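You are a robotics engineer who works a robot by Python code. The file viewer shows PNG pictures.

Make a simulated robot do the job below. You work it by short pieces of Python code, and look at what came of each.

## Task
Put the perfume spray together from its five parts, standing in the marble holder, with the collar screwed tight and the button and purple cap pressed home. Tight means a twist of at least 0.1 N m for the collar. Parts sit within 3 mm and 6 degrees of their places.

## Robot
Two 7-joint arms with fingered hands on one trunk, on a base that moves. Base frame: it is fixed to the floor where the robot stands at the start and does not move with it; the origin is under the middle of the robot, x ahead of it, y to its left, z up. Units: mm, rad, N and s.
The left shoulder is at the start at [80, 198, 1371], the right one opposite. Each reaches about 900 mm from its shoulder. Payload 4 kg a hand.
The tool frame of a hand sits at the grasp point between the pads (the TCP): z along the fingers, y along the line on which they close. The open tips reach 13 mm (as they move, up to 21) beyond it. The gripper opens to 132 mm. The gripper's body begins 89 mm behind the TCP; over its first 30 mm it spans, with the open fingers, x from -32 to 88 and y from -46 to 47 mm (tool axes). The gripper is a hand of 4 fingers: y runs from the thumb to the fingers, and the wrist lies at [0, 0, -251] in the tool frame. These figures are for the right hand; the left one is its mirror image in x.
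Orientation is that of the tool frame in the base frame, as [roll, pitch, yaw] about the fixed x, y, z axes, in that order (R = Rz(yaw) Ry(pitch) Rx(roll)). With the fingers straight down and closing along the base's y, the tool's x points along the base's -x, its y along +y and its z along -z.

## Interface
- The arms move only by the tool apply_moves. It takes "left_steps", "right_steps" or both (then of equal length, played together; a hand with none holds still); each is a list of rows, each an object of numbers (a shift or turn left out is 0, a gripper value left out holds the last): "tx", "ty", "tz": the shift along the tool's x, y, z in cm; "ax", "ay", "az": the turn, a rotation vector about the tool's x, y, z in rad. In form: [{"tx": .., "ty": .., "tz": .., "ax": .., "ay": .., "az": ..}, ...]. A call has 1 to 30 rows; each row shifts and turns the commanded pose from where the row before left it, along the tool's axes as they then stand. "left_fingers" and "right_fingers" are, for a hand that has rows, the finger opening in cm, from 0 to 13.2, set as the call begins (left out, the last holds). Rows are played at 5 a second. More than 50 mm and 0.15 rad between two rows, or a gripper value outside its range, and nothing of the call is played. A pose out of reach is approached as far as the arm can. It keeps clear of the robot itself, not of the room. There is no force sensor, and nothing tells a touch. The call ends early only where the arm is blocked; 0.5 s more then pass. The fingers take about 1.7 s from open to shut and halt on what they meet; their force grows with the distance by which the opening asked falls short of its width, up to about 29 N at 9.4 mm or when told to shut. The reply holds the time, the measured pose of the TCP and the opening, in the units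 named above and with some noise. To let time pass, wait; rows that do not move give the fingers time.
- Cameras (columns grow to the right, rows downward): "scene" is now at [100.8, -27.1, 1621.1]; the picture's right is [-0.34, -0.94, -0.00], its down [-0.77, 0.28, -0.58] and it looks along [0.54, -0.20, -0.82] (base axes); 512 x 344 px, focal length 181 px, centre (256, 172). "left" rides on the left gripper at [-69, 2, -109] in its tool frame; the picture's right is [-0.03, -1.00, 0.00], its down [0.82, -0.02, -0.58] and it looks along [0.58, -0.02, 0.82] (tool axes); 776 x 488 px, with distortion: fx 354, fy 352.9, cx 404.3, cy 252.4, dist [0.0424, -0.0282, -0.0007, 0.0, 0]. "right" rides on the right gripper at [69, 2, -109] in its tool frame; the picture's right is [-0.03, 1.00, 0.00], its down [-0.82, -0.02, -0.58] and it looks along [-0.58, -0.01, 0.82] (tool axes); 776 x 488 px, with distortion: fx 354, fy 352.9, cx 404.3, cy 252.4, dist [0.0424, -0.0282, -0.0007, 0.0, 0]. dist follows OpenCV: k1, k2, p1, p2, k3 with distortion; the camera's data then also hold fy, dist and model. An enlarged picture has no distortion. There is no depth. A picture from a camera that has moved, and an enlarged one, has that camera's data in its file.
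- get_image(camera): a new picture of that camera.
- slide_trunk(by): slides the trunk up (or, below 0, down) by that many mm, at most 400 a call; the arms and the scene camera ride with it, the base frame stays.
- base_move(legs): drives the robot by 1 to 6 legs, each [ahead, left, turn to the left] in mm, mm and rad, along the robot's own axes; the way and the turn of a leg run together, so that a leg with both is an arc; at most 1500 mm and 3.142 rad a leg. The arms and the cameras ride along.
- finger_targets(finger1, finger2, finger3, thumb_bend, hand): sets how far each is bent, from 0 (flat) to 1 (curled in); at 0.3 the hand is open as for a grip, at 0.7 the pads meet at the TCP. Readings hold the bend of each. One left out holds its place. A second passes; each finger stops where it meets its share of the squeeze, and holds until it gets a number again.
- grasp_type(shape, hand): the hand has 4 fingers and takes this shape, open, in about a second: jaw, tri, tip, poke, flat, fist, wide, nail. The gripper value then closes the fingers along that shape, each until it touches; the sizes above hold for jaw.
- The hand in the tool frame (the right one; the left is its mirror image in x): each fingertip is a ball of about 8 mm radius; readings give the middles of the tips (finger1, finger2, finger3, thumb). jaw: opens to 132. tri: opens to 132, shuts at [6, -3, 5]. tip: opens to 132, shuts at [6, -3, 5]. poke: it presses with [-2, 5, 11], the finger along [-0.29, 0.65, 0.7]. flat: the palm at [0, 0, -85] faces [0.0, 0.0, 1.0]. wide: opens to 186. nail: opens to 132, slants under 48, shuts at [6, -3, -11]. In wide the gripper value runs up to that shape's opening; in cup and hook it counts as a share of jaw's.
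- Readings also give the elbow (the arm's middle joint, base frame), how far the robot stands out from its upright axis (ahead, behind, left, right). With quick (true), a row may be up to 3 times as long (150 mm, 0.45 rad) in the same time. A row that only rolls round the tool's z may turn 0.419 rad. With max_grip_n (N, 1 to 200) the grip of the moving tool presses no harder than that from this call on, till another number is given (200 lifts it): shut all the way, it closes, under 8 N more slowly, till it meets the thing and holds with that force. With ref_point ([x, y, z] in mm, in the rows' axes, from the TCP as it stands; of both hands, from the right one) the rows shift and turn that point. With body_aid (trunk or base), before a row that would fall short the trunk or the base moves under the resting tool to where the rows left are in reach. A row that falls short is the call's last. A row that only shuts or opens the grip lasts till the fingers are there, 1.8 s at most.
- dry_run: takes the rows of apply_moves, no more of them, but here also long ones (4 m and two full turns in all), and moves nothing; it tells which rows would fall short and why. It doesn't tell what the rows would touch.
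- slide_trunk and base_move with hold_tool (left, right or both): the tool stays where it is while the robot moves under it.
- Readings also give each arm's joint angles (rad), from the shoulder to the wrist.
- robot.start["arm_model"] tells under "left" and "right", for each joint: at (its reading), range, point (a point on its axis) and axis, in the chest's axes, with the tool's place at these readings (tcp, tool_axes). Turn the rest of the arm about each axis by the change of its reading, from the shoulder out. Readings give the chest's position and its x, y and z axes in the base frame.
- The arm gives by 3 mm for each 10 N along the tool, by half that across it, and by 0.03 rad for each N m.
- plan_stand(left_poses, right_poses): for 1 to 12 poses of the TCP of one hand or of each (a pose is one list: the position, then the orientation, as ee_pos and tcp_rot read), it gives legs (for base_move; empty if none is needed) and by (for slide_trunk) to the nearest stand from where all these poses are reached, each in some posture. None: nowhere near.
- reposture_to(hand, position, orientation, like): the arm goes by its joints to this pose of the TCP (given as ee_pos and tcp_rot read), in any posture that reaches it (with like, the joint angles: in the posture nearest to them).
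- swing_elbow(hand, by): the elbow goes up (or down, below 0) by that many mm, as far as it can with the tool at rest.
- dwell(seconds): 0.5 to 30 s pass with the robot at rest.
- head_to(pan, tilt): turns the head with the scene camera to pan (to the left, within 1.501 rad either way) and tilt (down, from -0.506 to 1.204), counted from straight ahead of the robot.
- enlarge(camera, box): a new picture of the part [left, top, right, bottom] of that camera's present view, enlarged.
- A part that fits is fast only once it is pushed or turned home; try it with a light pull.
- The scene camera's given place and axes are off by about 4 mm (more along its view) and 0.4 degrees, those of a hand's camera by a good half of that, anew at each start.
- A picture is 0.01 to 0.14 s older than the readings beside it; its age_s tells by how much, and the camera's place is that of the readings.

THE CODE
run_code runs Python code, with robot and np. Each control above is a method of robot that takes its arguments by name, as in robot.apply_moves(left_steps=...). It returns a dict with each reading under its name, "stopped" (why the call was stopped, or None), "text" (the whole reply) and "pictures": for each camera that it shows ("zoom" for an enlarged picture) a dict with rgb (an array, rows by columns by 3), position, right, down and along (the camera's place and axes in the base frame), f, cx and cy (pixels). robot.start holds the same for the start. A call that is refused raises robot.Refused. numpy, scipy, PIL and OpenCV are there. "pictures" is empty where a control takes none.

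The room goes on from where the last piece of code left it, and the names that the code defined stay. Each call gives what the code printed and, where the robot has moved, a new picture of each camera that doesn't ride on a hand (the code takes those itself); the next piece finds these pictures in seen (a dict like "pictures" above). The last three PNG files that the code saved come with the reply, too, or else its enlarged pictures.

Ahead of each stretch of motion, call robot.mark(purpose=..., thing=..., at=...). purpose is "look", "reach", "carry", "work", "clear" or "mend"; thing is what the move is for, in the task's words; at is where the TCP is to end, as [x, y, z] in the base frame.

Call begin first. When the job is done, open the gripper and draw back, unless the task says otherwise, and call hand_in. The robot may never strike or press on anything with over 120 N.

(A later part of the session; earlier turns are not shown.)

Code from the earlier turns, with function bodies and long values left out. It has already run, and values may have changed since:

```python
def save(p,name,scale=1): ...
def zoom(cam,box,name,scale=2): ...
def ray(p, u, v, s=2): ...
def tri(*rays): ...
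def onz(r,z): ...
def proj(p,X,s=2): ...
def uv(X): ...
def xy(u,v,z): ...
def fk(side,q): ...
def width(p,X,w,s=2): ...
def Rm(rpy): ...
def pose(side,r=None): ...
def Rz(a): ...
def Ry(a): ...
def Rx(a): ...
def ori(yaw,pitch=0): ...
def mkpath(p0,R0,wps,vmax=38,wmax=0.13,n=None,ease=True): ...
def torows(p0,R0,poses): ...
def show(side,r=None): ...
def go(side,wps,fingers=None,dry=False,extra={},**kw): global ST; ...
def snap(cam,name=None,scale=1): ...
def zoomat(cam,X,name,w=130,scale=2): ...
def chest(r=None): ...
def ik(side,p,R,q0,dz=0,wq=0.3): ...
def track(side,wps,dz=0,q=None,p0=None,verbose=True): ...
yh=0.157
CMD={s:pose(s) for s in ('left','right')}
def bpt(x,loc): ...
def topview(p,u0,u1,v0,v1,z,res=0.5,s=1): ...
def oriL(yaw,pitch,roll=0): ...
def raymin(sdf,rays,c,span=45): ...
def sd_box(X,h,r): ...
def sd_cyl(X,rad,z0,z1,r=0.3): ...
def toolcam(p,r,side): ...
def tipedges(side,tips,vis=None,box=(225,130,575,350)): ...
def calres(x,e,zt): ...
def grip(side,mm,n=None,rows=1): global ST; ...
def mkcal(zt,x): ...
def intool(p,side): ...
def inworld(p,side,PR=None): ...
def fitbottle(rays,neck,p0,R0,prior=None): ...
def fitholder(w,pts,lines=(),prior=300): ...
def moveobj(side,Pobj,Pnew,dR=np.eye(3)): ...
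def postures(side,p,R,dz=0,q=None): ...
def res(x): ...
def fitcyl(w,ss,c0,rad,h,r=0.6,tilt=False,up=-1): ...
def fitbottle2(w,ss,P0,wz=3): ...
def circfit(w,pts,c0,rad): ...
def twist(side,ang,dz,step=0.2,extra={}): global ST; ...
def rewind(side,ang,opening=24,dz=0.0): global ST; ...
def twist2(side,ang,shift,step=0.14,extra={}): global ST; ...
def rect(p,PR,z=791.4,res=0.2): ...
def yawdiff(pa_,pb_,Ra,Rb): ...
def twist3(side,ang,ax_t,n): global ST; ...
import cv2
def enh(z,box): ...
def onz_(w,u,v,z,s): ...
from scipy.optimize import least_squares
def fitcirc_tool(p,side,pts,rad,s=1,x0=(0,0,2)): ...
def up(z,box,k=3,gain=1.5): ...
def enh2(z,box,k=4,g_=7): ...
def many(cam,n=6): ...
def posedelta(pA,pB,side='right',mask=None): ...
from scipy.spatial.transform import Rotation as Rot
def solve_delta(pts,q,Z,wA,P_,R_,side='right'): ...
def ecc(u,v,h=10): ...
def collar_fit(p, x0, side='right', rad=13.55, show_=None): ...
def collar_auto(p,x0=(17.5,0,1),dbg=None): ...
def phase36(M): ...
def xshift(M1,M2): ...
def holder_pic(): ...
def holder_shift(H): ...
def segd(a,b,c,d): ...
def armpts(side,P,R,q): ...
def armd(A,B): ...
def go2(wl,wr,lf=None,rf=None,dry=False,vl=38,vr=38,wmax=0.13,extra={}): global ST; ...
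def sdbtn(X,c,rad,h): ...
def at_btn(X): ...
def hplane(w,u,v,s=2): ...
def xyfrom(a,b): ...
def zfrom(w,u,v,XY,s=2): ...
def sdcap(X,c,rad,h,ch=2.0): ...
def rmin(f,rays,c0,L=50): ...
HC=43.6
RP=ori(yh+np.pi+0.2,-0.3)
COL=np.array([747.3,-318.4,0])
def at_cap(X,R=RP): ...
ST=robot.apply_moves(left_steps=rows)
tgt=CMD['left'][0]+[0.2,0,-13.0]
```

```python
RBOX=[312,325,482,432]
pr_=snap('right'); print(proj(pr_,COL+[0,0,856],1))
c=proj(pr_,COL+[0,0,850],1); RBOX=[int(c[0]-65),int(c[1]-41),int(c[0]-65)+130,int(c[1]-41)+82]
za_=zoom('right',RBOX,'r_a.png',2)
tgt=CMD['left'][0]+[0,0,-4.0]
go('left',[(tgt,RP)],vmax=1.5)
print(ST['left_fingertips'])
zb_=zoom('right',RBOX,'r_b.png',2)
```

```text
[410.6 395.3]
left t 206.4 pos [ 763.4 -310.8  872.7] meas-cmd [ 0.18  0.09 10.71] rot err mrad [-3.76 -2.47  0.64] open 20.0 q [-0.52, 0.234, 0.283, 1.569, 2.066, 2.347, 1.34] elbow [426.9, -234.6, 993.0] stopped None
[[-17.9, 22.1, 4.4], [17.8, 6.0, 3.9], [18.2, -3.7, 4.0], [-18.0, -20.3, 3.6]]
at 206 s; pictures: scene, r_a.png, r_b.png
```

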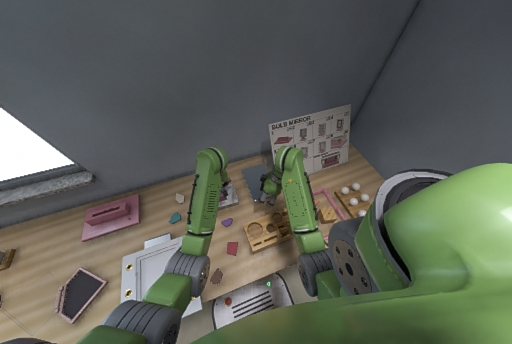

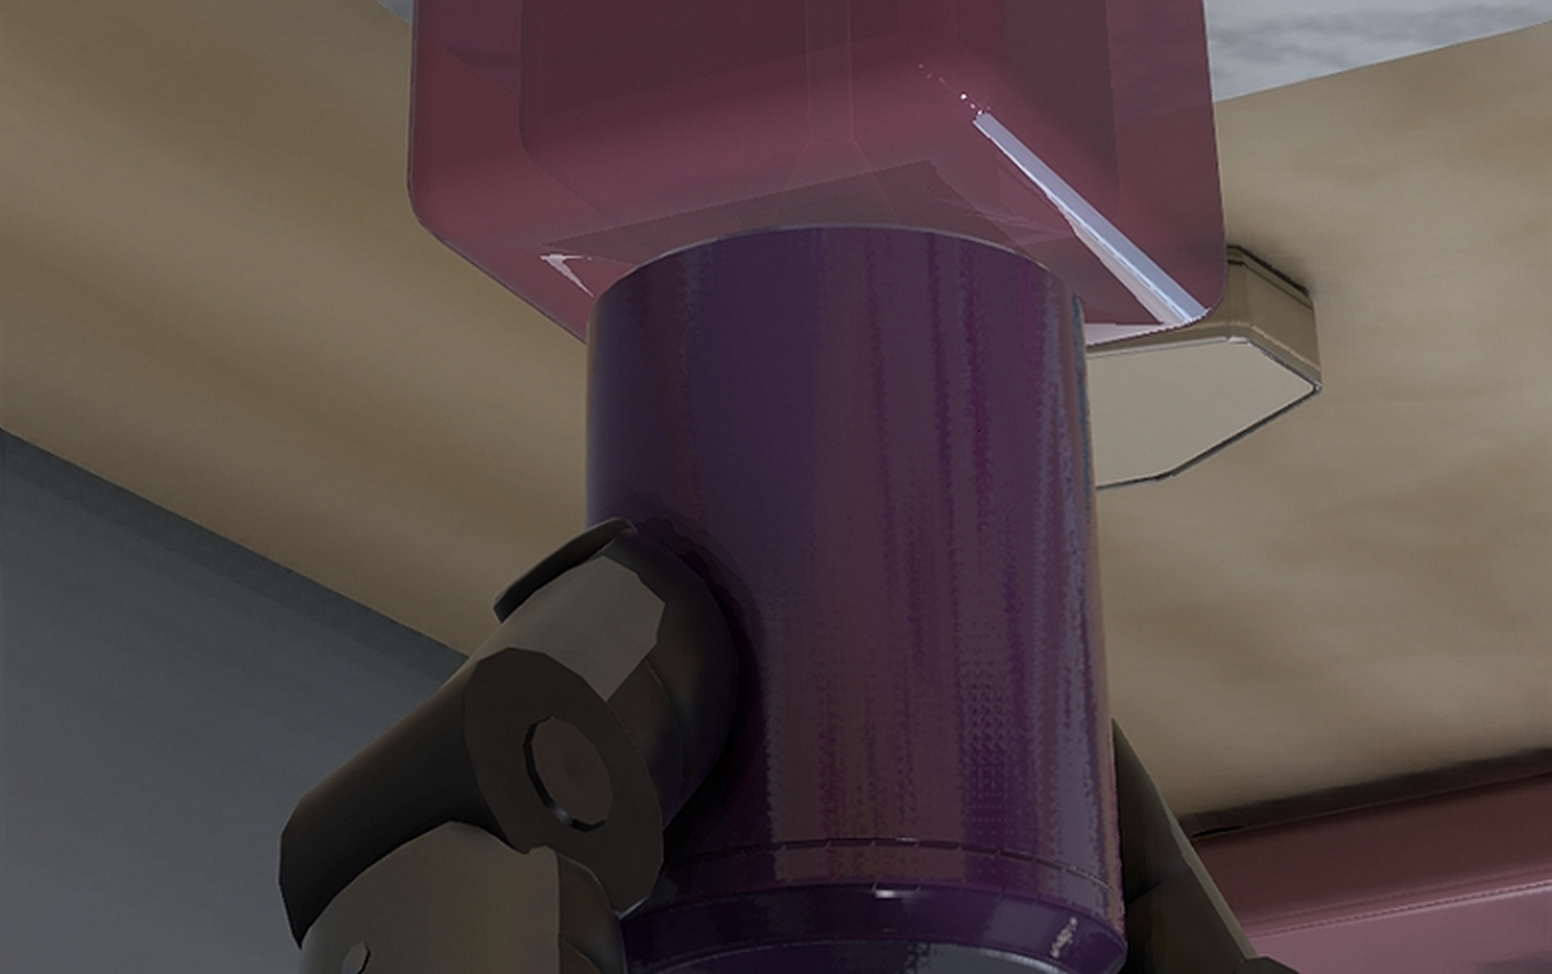

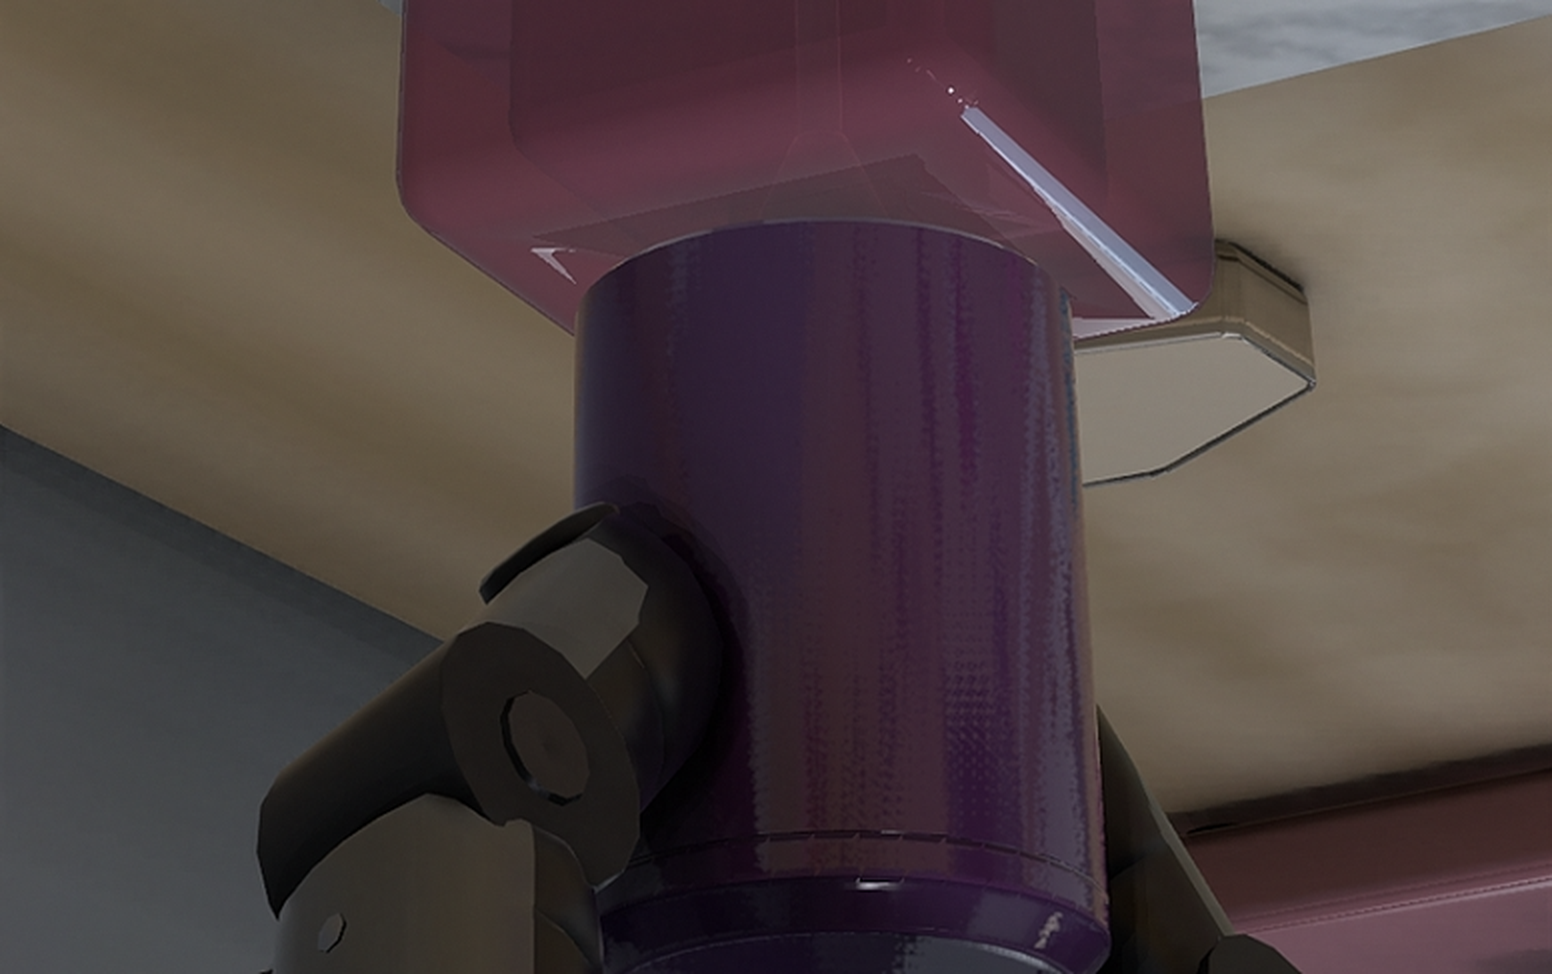

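```python
tgt=CMD['left'][0].copy(); tgt[2]=877.3
go('left',[(tgt,RP)],vmax=4)
zc_=zoom('right',RBOX,'r_b.png',2)
```

```text
left t 207.8 pos [ 762.8 -311.4  875.1] meas-cmd [-0.42 -0.51 -2.2 ] rot err mrad [2.32 0.87 1.77] open 19.8 q [-0.524, 0.223, 0.302, 1.576, 2.039, 2.379, 1.318] elbow [428.9, -236.2, 993.6] stopped None
at 208 s; pictures: scene, r_b.png
```

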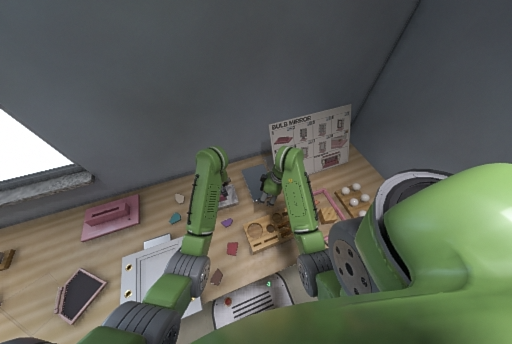

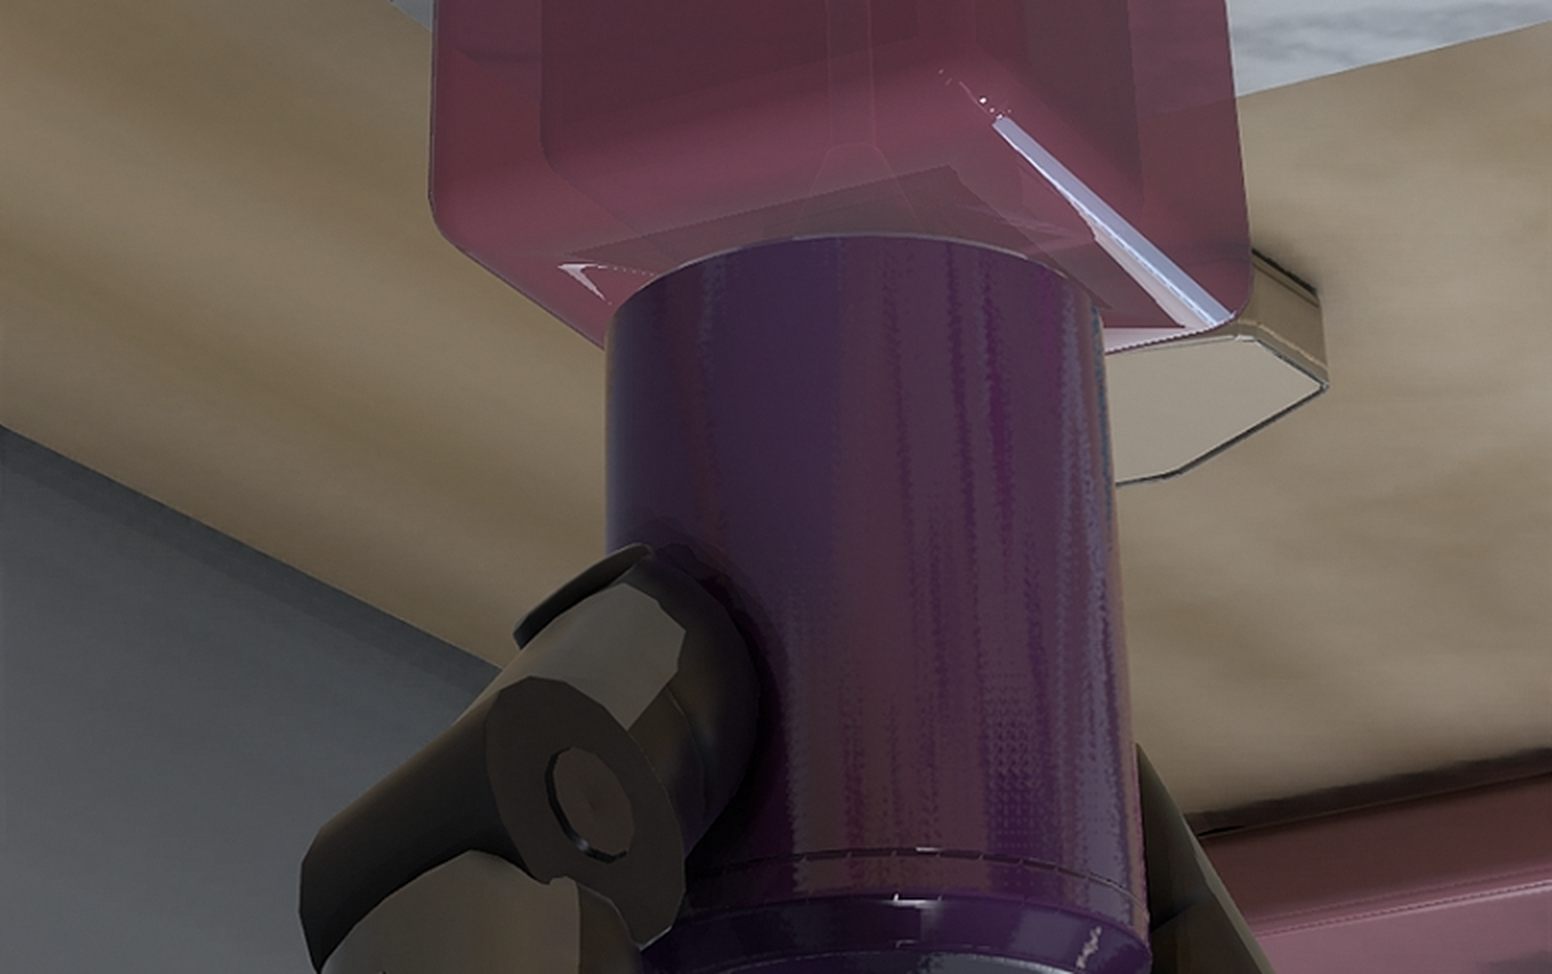

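```python
tgt=CMD['left'][0]+[0,0,1.5]
go('left',[(tgt,RP)],vmax=4)
zd_=zoom('right',RBOX,'r_b.png',2)
```

```text
left t 208.3 pos [ 763.3 -310.7  877. ] meas-cmd [ 0.08  0.19 -1.8 ] rot err mrad [ 1.78 -0.4   2.47] open 19.8 q [-0.525, 0.223, 0.307, 1.576, 2.032, 2.386, 1.311] elbow [428.9, -235.1, 995.4] stopped None
at 208 s; pictures: scene, r_b.png
```

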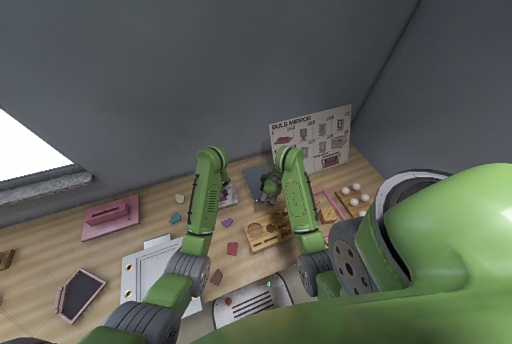

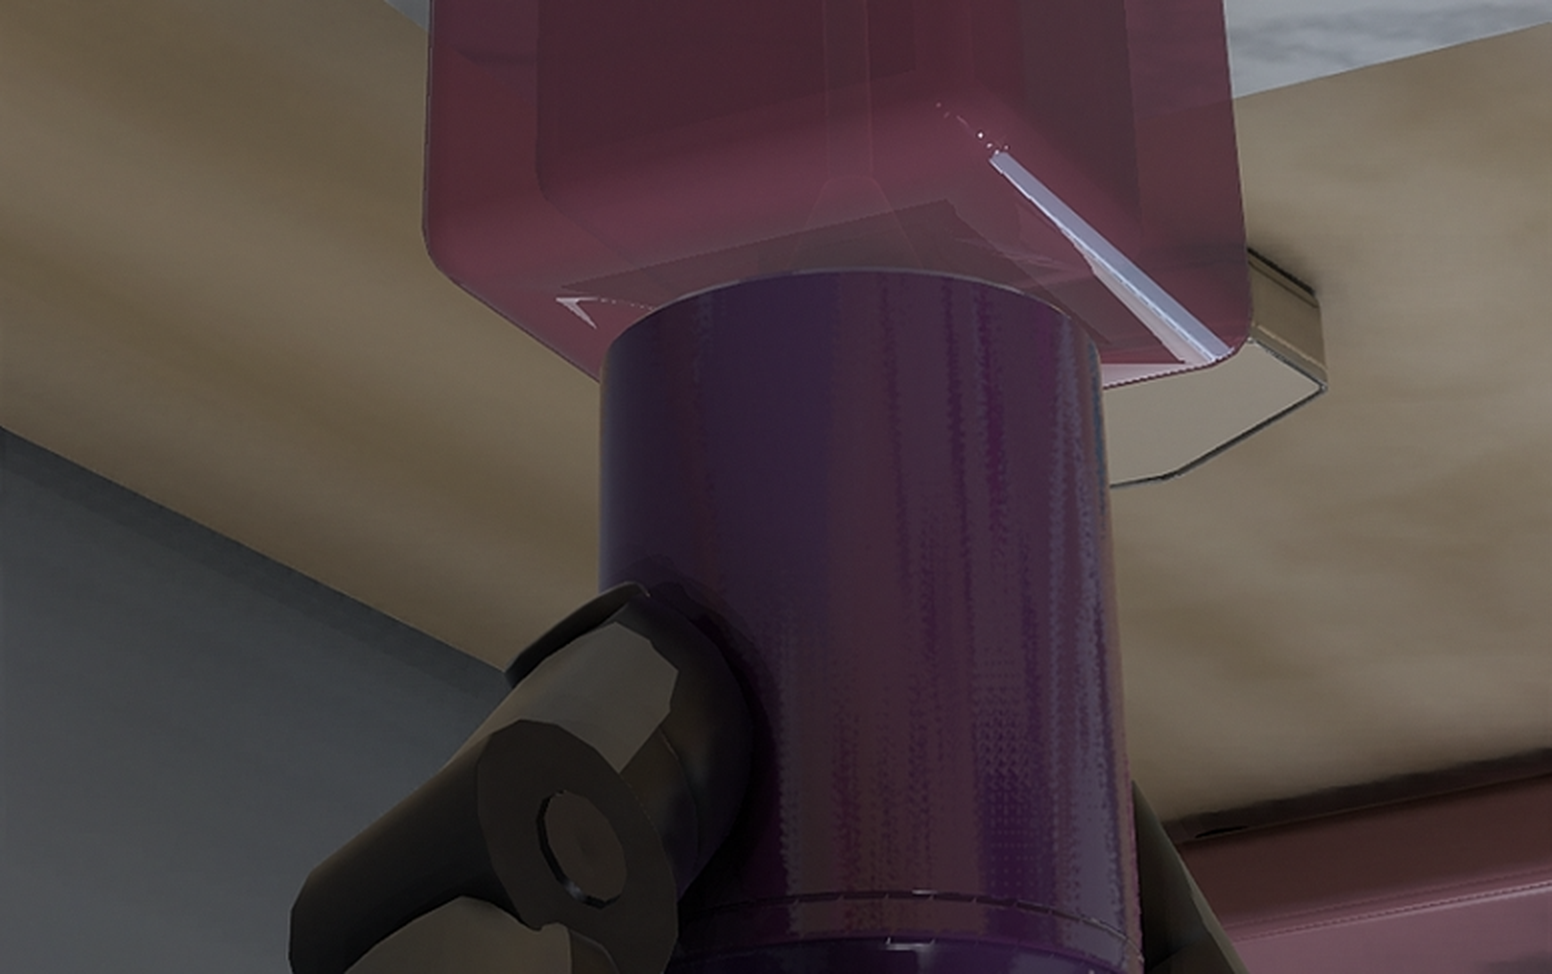

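```python
tgt=CMD['left'][0]+[0,0,-3.6]
robot.mark(purpose='carry',thing='perfume spray in the marble holder',at=[float(t) for t in tgt])
go('left',[(tgt,RP)],vmax=2)
ze_=zoom('right',RBOX,'r_b.png',1)
END=xy(590,-270,935)
robot.mark(purpose='clear',thing='purple cap',at=[float(t) for t in END])
grip('left',58)
p0=CMD['left'][0]
wps=[(p0+[0,0,22],RP),(p0+[-10,10,48],RP),(END,RP)]
track('left',wps); go('left',wps,dry=True,vmax=26)
```

```text
left t 209.2 pos [ 763.4 -309.9  874.3] meas-cmd [ 0.18  0.99 -0.9 ] rot err mrad [ 1.78 -0.4   3.47] open 19.8 q [-0.524, 0.225, 0.297, 1.574, 2.042, 2.37, 1.325] elbow [428.2, -233.8, 992.3] stopped None
left t 210.8 pos [ 763.2 -310.   873.9] meas-cmd [-0.02  0.89 -1.3 ] rot err mrad [1.43 0.53 1.47] open 58.5 q [-0.524, 0.225, 0.297, 1.573, 2.042, 2.372, 1.323] elbow [428.2, -233.8, 992.3] stopped None
  tips [[-18.1, 37.9, 5.2], [18.3, 35.5, 4.2], [17.9, -37.2, 5.4], [-17.9, -36.4, 5.2]] bend [0.52, 0.53, 0.53, 0.52]
   left [ 763. -311.  897.] q -0.53 0.23 0.36 1.56 1.97 2.47 1.24 err 0.0 elbow [ 437. -238. 1001.]
   left [ 753. -301.  923.] q -0.51 0.17 0.50 1.56 1.85 2.61 1.10 err 0.0 elbow [ 435. -235. 1008.]
   left [ 627. -169.  935.] q -0.21 -0.46 0.87 1.92 1.78 2.79 0.68 err 0.0 elbow [ 310. -181.  993.]
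11 every row is in reach
left fingertips at the last pose, as now bent (base frame): [[624.0, -210.0, 924.0], [656.0, -196.0, 934.0], [631.0, -127.0, 934.0], [598.0, -139.0, 924.0]]
at 211 s; pictures: scene, r_b.png
```

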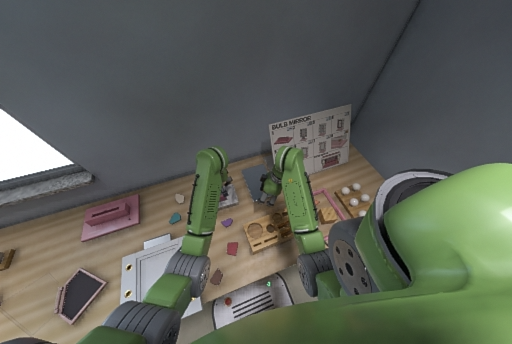

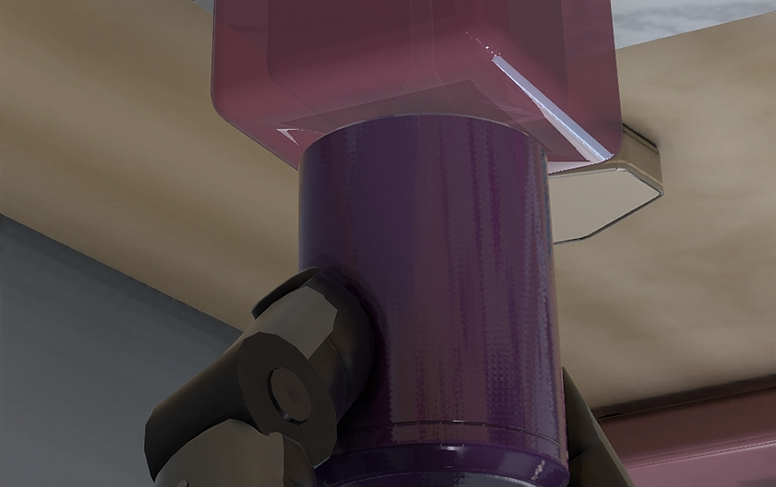

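```python
END=xy(685,-260,922)
robot.mark(purpose='clear',thing='purple cap',at=[float(t) for t in END])
wps=[(p0+[0,0,22],RP),(p0+[-3,12,46],RP),(END,RP)]
track('left',wps)
go('left',wps,vmax=26)
f1=zoomat('right',COL+[0,0,825],'f1.png',330,2)
f2=zoomat('scene',COL+[0,0,810],'f2.png',86,2)
f3=snap('left','f3.png')
```

```text
left [ 763. -311.  897.] q -0.53 0.23 0.36 1.56 1.97 2.47 1.24 err 0.0 elbow [ 437. -238. 1001.]
   left [ 760. -299.  921.] q -0.50 0.20 0.47 1.55 1.88 2.59 1.11 err 0.0 elbow [ 440. -235. 1009.]
   left [ 719. -143.  922.] q -0.13 -0.06 0.61 1.73 1.94 2.64 0.75 err 0.0 elbow [ 393. -177.  992.]
left t 213.3 pos [ 718.1 -142.6  920.3] meas-cmd [-0.45  0.64 -1.7 ] rot err mrad [-3.22 -1.2  -0.06] open 58.5 q [-0.12, -0.058, 0.607, 1.751, 1.89, 2.7, 0.686] elbow [392.5, -177.2, 987.6] stopped None
at 213 s; pictures: scene, f1.png, f2.png, f3.png
```

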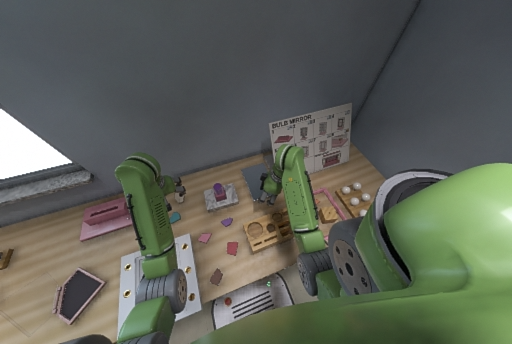

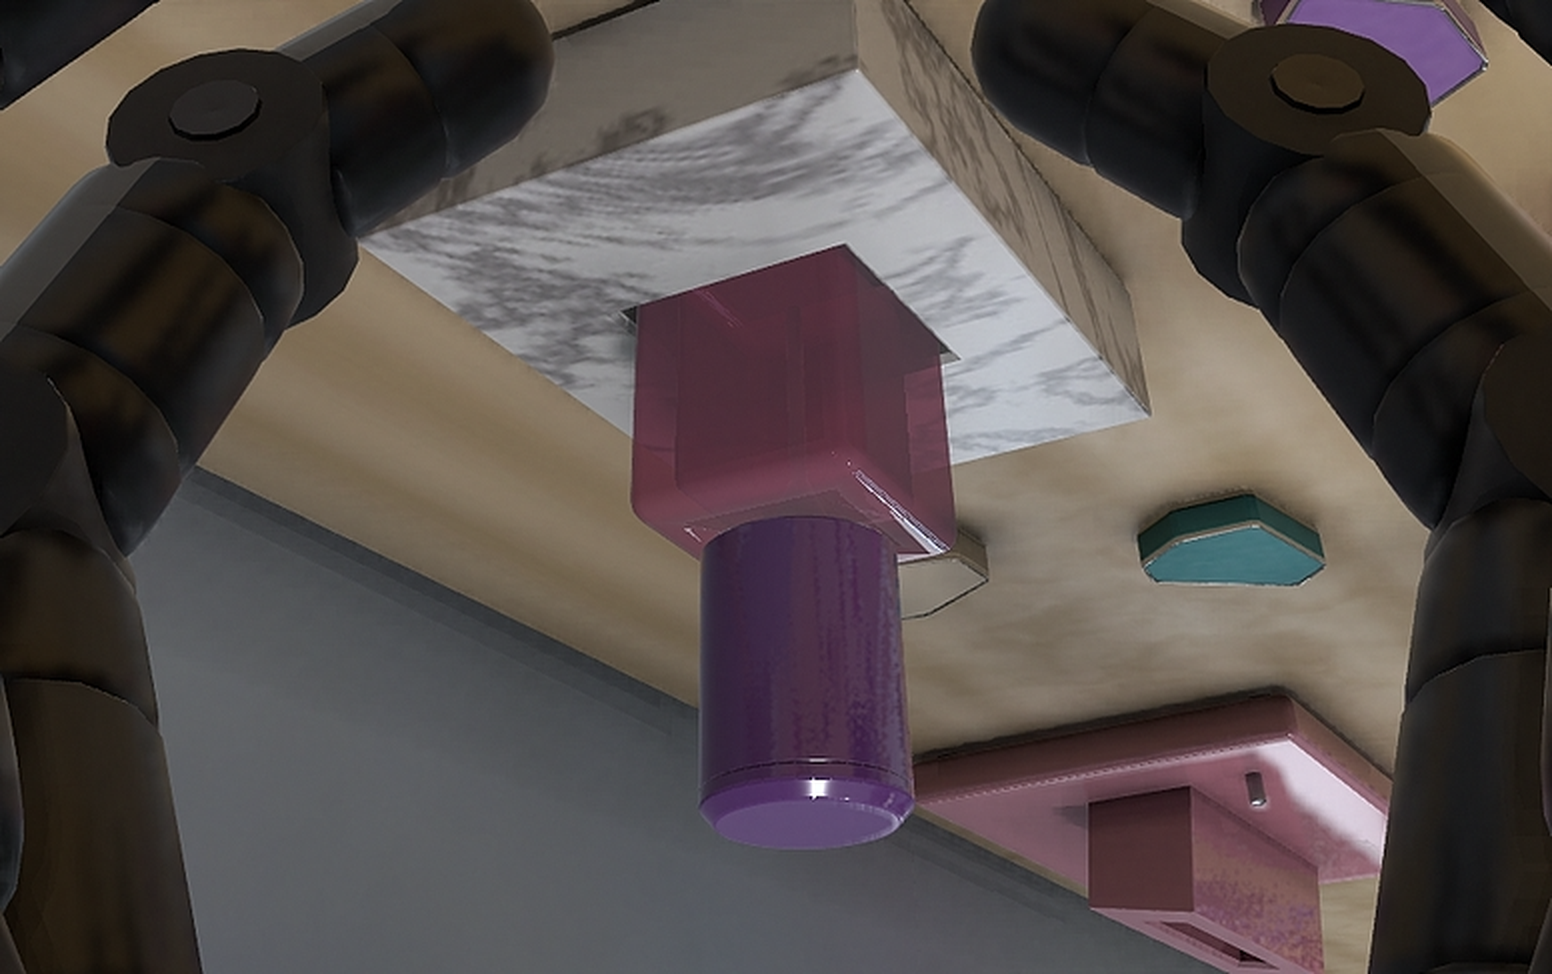

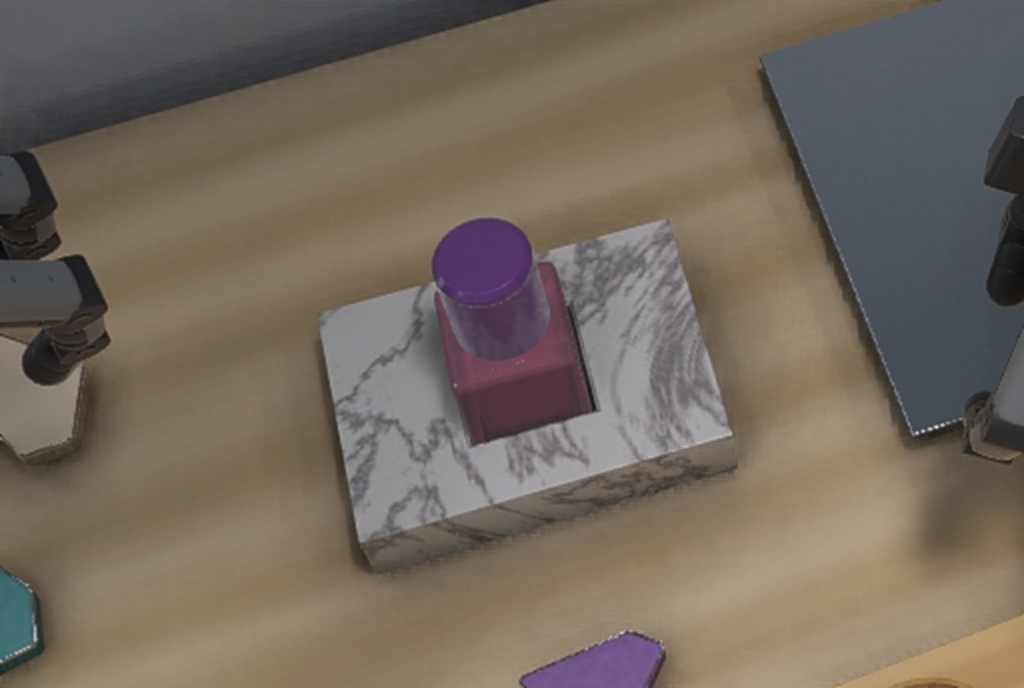

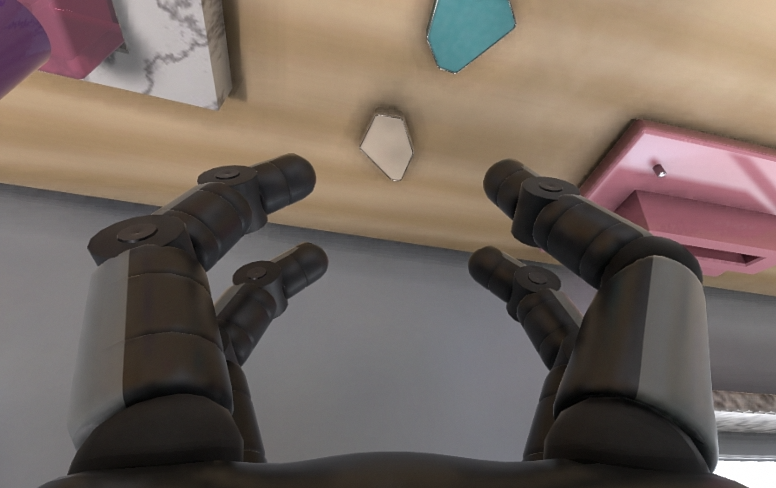

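```python
zf_=zoom('right',RBOX,'r_b.png',1)
def sh(a,b,u,v,h=22):
    A=cv2.cvtColor(a['rgb'],cv2.COLOR_RGB2GRAY);B=cv2.cvtColor(b['rgb'],cv2.COLOR_RGB2GRAY)
    r=cv2.matchTemplate(B[max(v-h-25,0):v+h+25,u-h-25:u+h+25],A[v-h:v+h,u-h:u+h],cv2.TM_CCOEFF_NORMED); k=np.unravel_index(r.argmax(),r.shape); return int(k[1]-25),int(k[0]-25),round(float(r.max()),2)
print('vs pressed-down picture: tile',sh(za_,zf_,650,190),'bottle',sh(za_,zf_,492,60),sh(za_,zf_,212,100),'cap rim',sh(za_,zf_,310,145),sh(za_,zf_,530,145),'(7.5 px/mm)')
wr_=inworld(f1,'right',pose('right'))
rr=[ray(wr_,*p) for p in [(701,560),(899,560),(699,800),(914,800),(805,851),(800,515)]]
s=least_squares(lambda x_:np.concatenate([rmin(lambda X:sdcap((X-np.array([x_[0],x_[1],x_[2]]))@Rot.from_rotvec(x_[3]*np.array([np.cos(yh+1.05),np.sin(yh+1.05),0])).as_matrix(),np.zeros(3),17.6,HC,2.5),rr,COL+[0,0,855])]),[747,-318,834,0.001],diff_step=1e-4); print('cap bottom',s.x[:3],'tilt deg',np.degrees(s.x[3]),np.abs(s.fun).max())
print('holder corners',[onz(ray(wr_,*p),791.4) for p in ((857,69),(1150,414),(360,242))])
print(ST['left_opening'],ST['right_opening'])
```

```text
vs pressed-down picture: tile (2, 0, 0.94) bottle (5, 0, 0.72) (6, 2, 0.99) cap rim (6, 1, 0.93) (5, -1, 0.9) (7.5 px/mm)
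cap bottom [ 746.68 -318.56  834.46] tilt deg 0.26689531745372175 0.3384330343083862
holder corners [array([ 706.22, -394.97,  791.4 ]), array([ 689.62, -258.67,  791.4 ]), array([ 803.99, -382.36,  791.4 ])]
58.5 36.6
at 213 s; pictures: r_b.png
```

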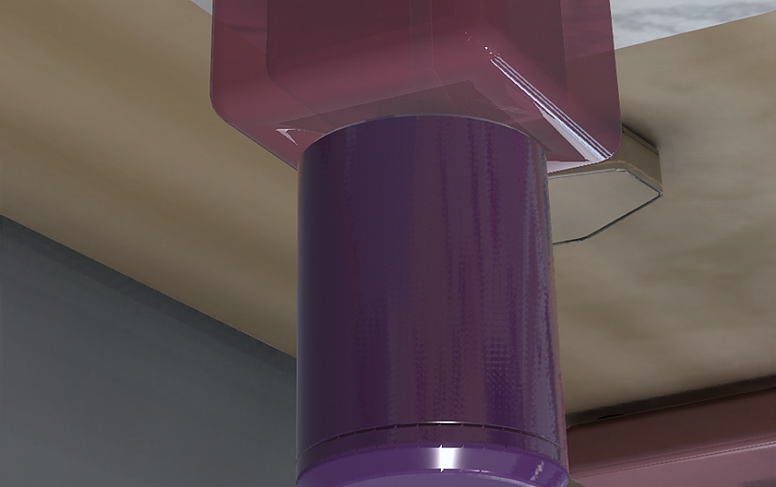

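Request:
hand_in()

```text
Handed in.
```

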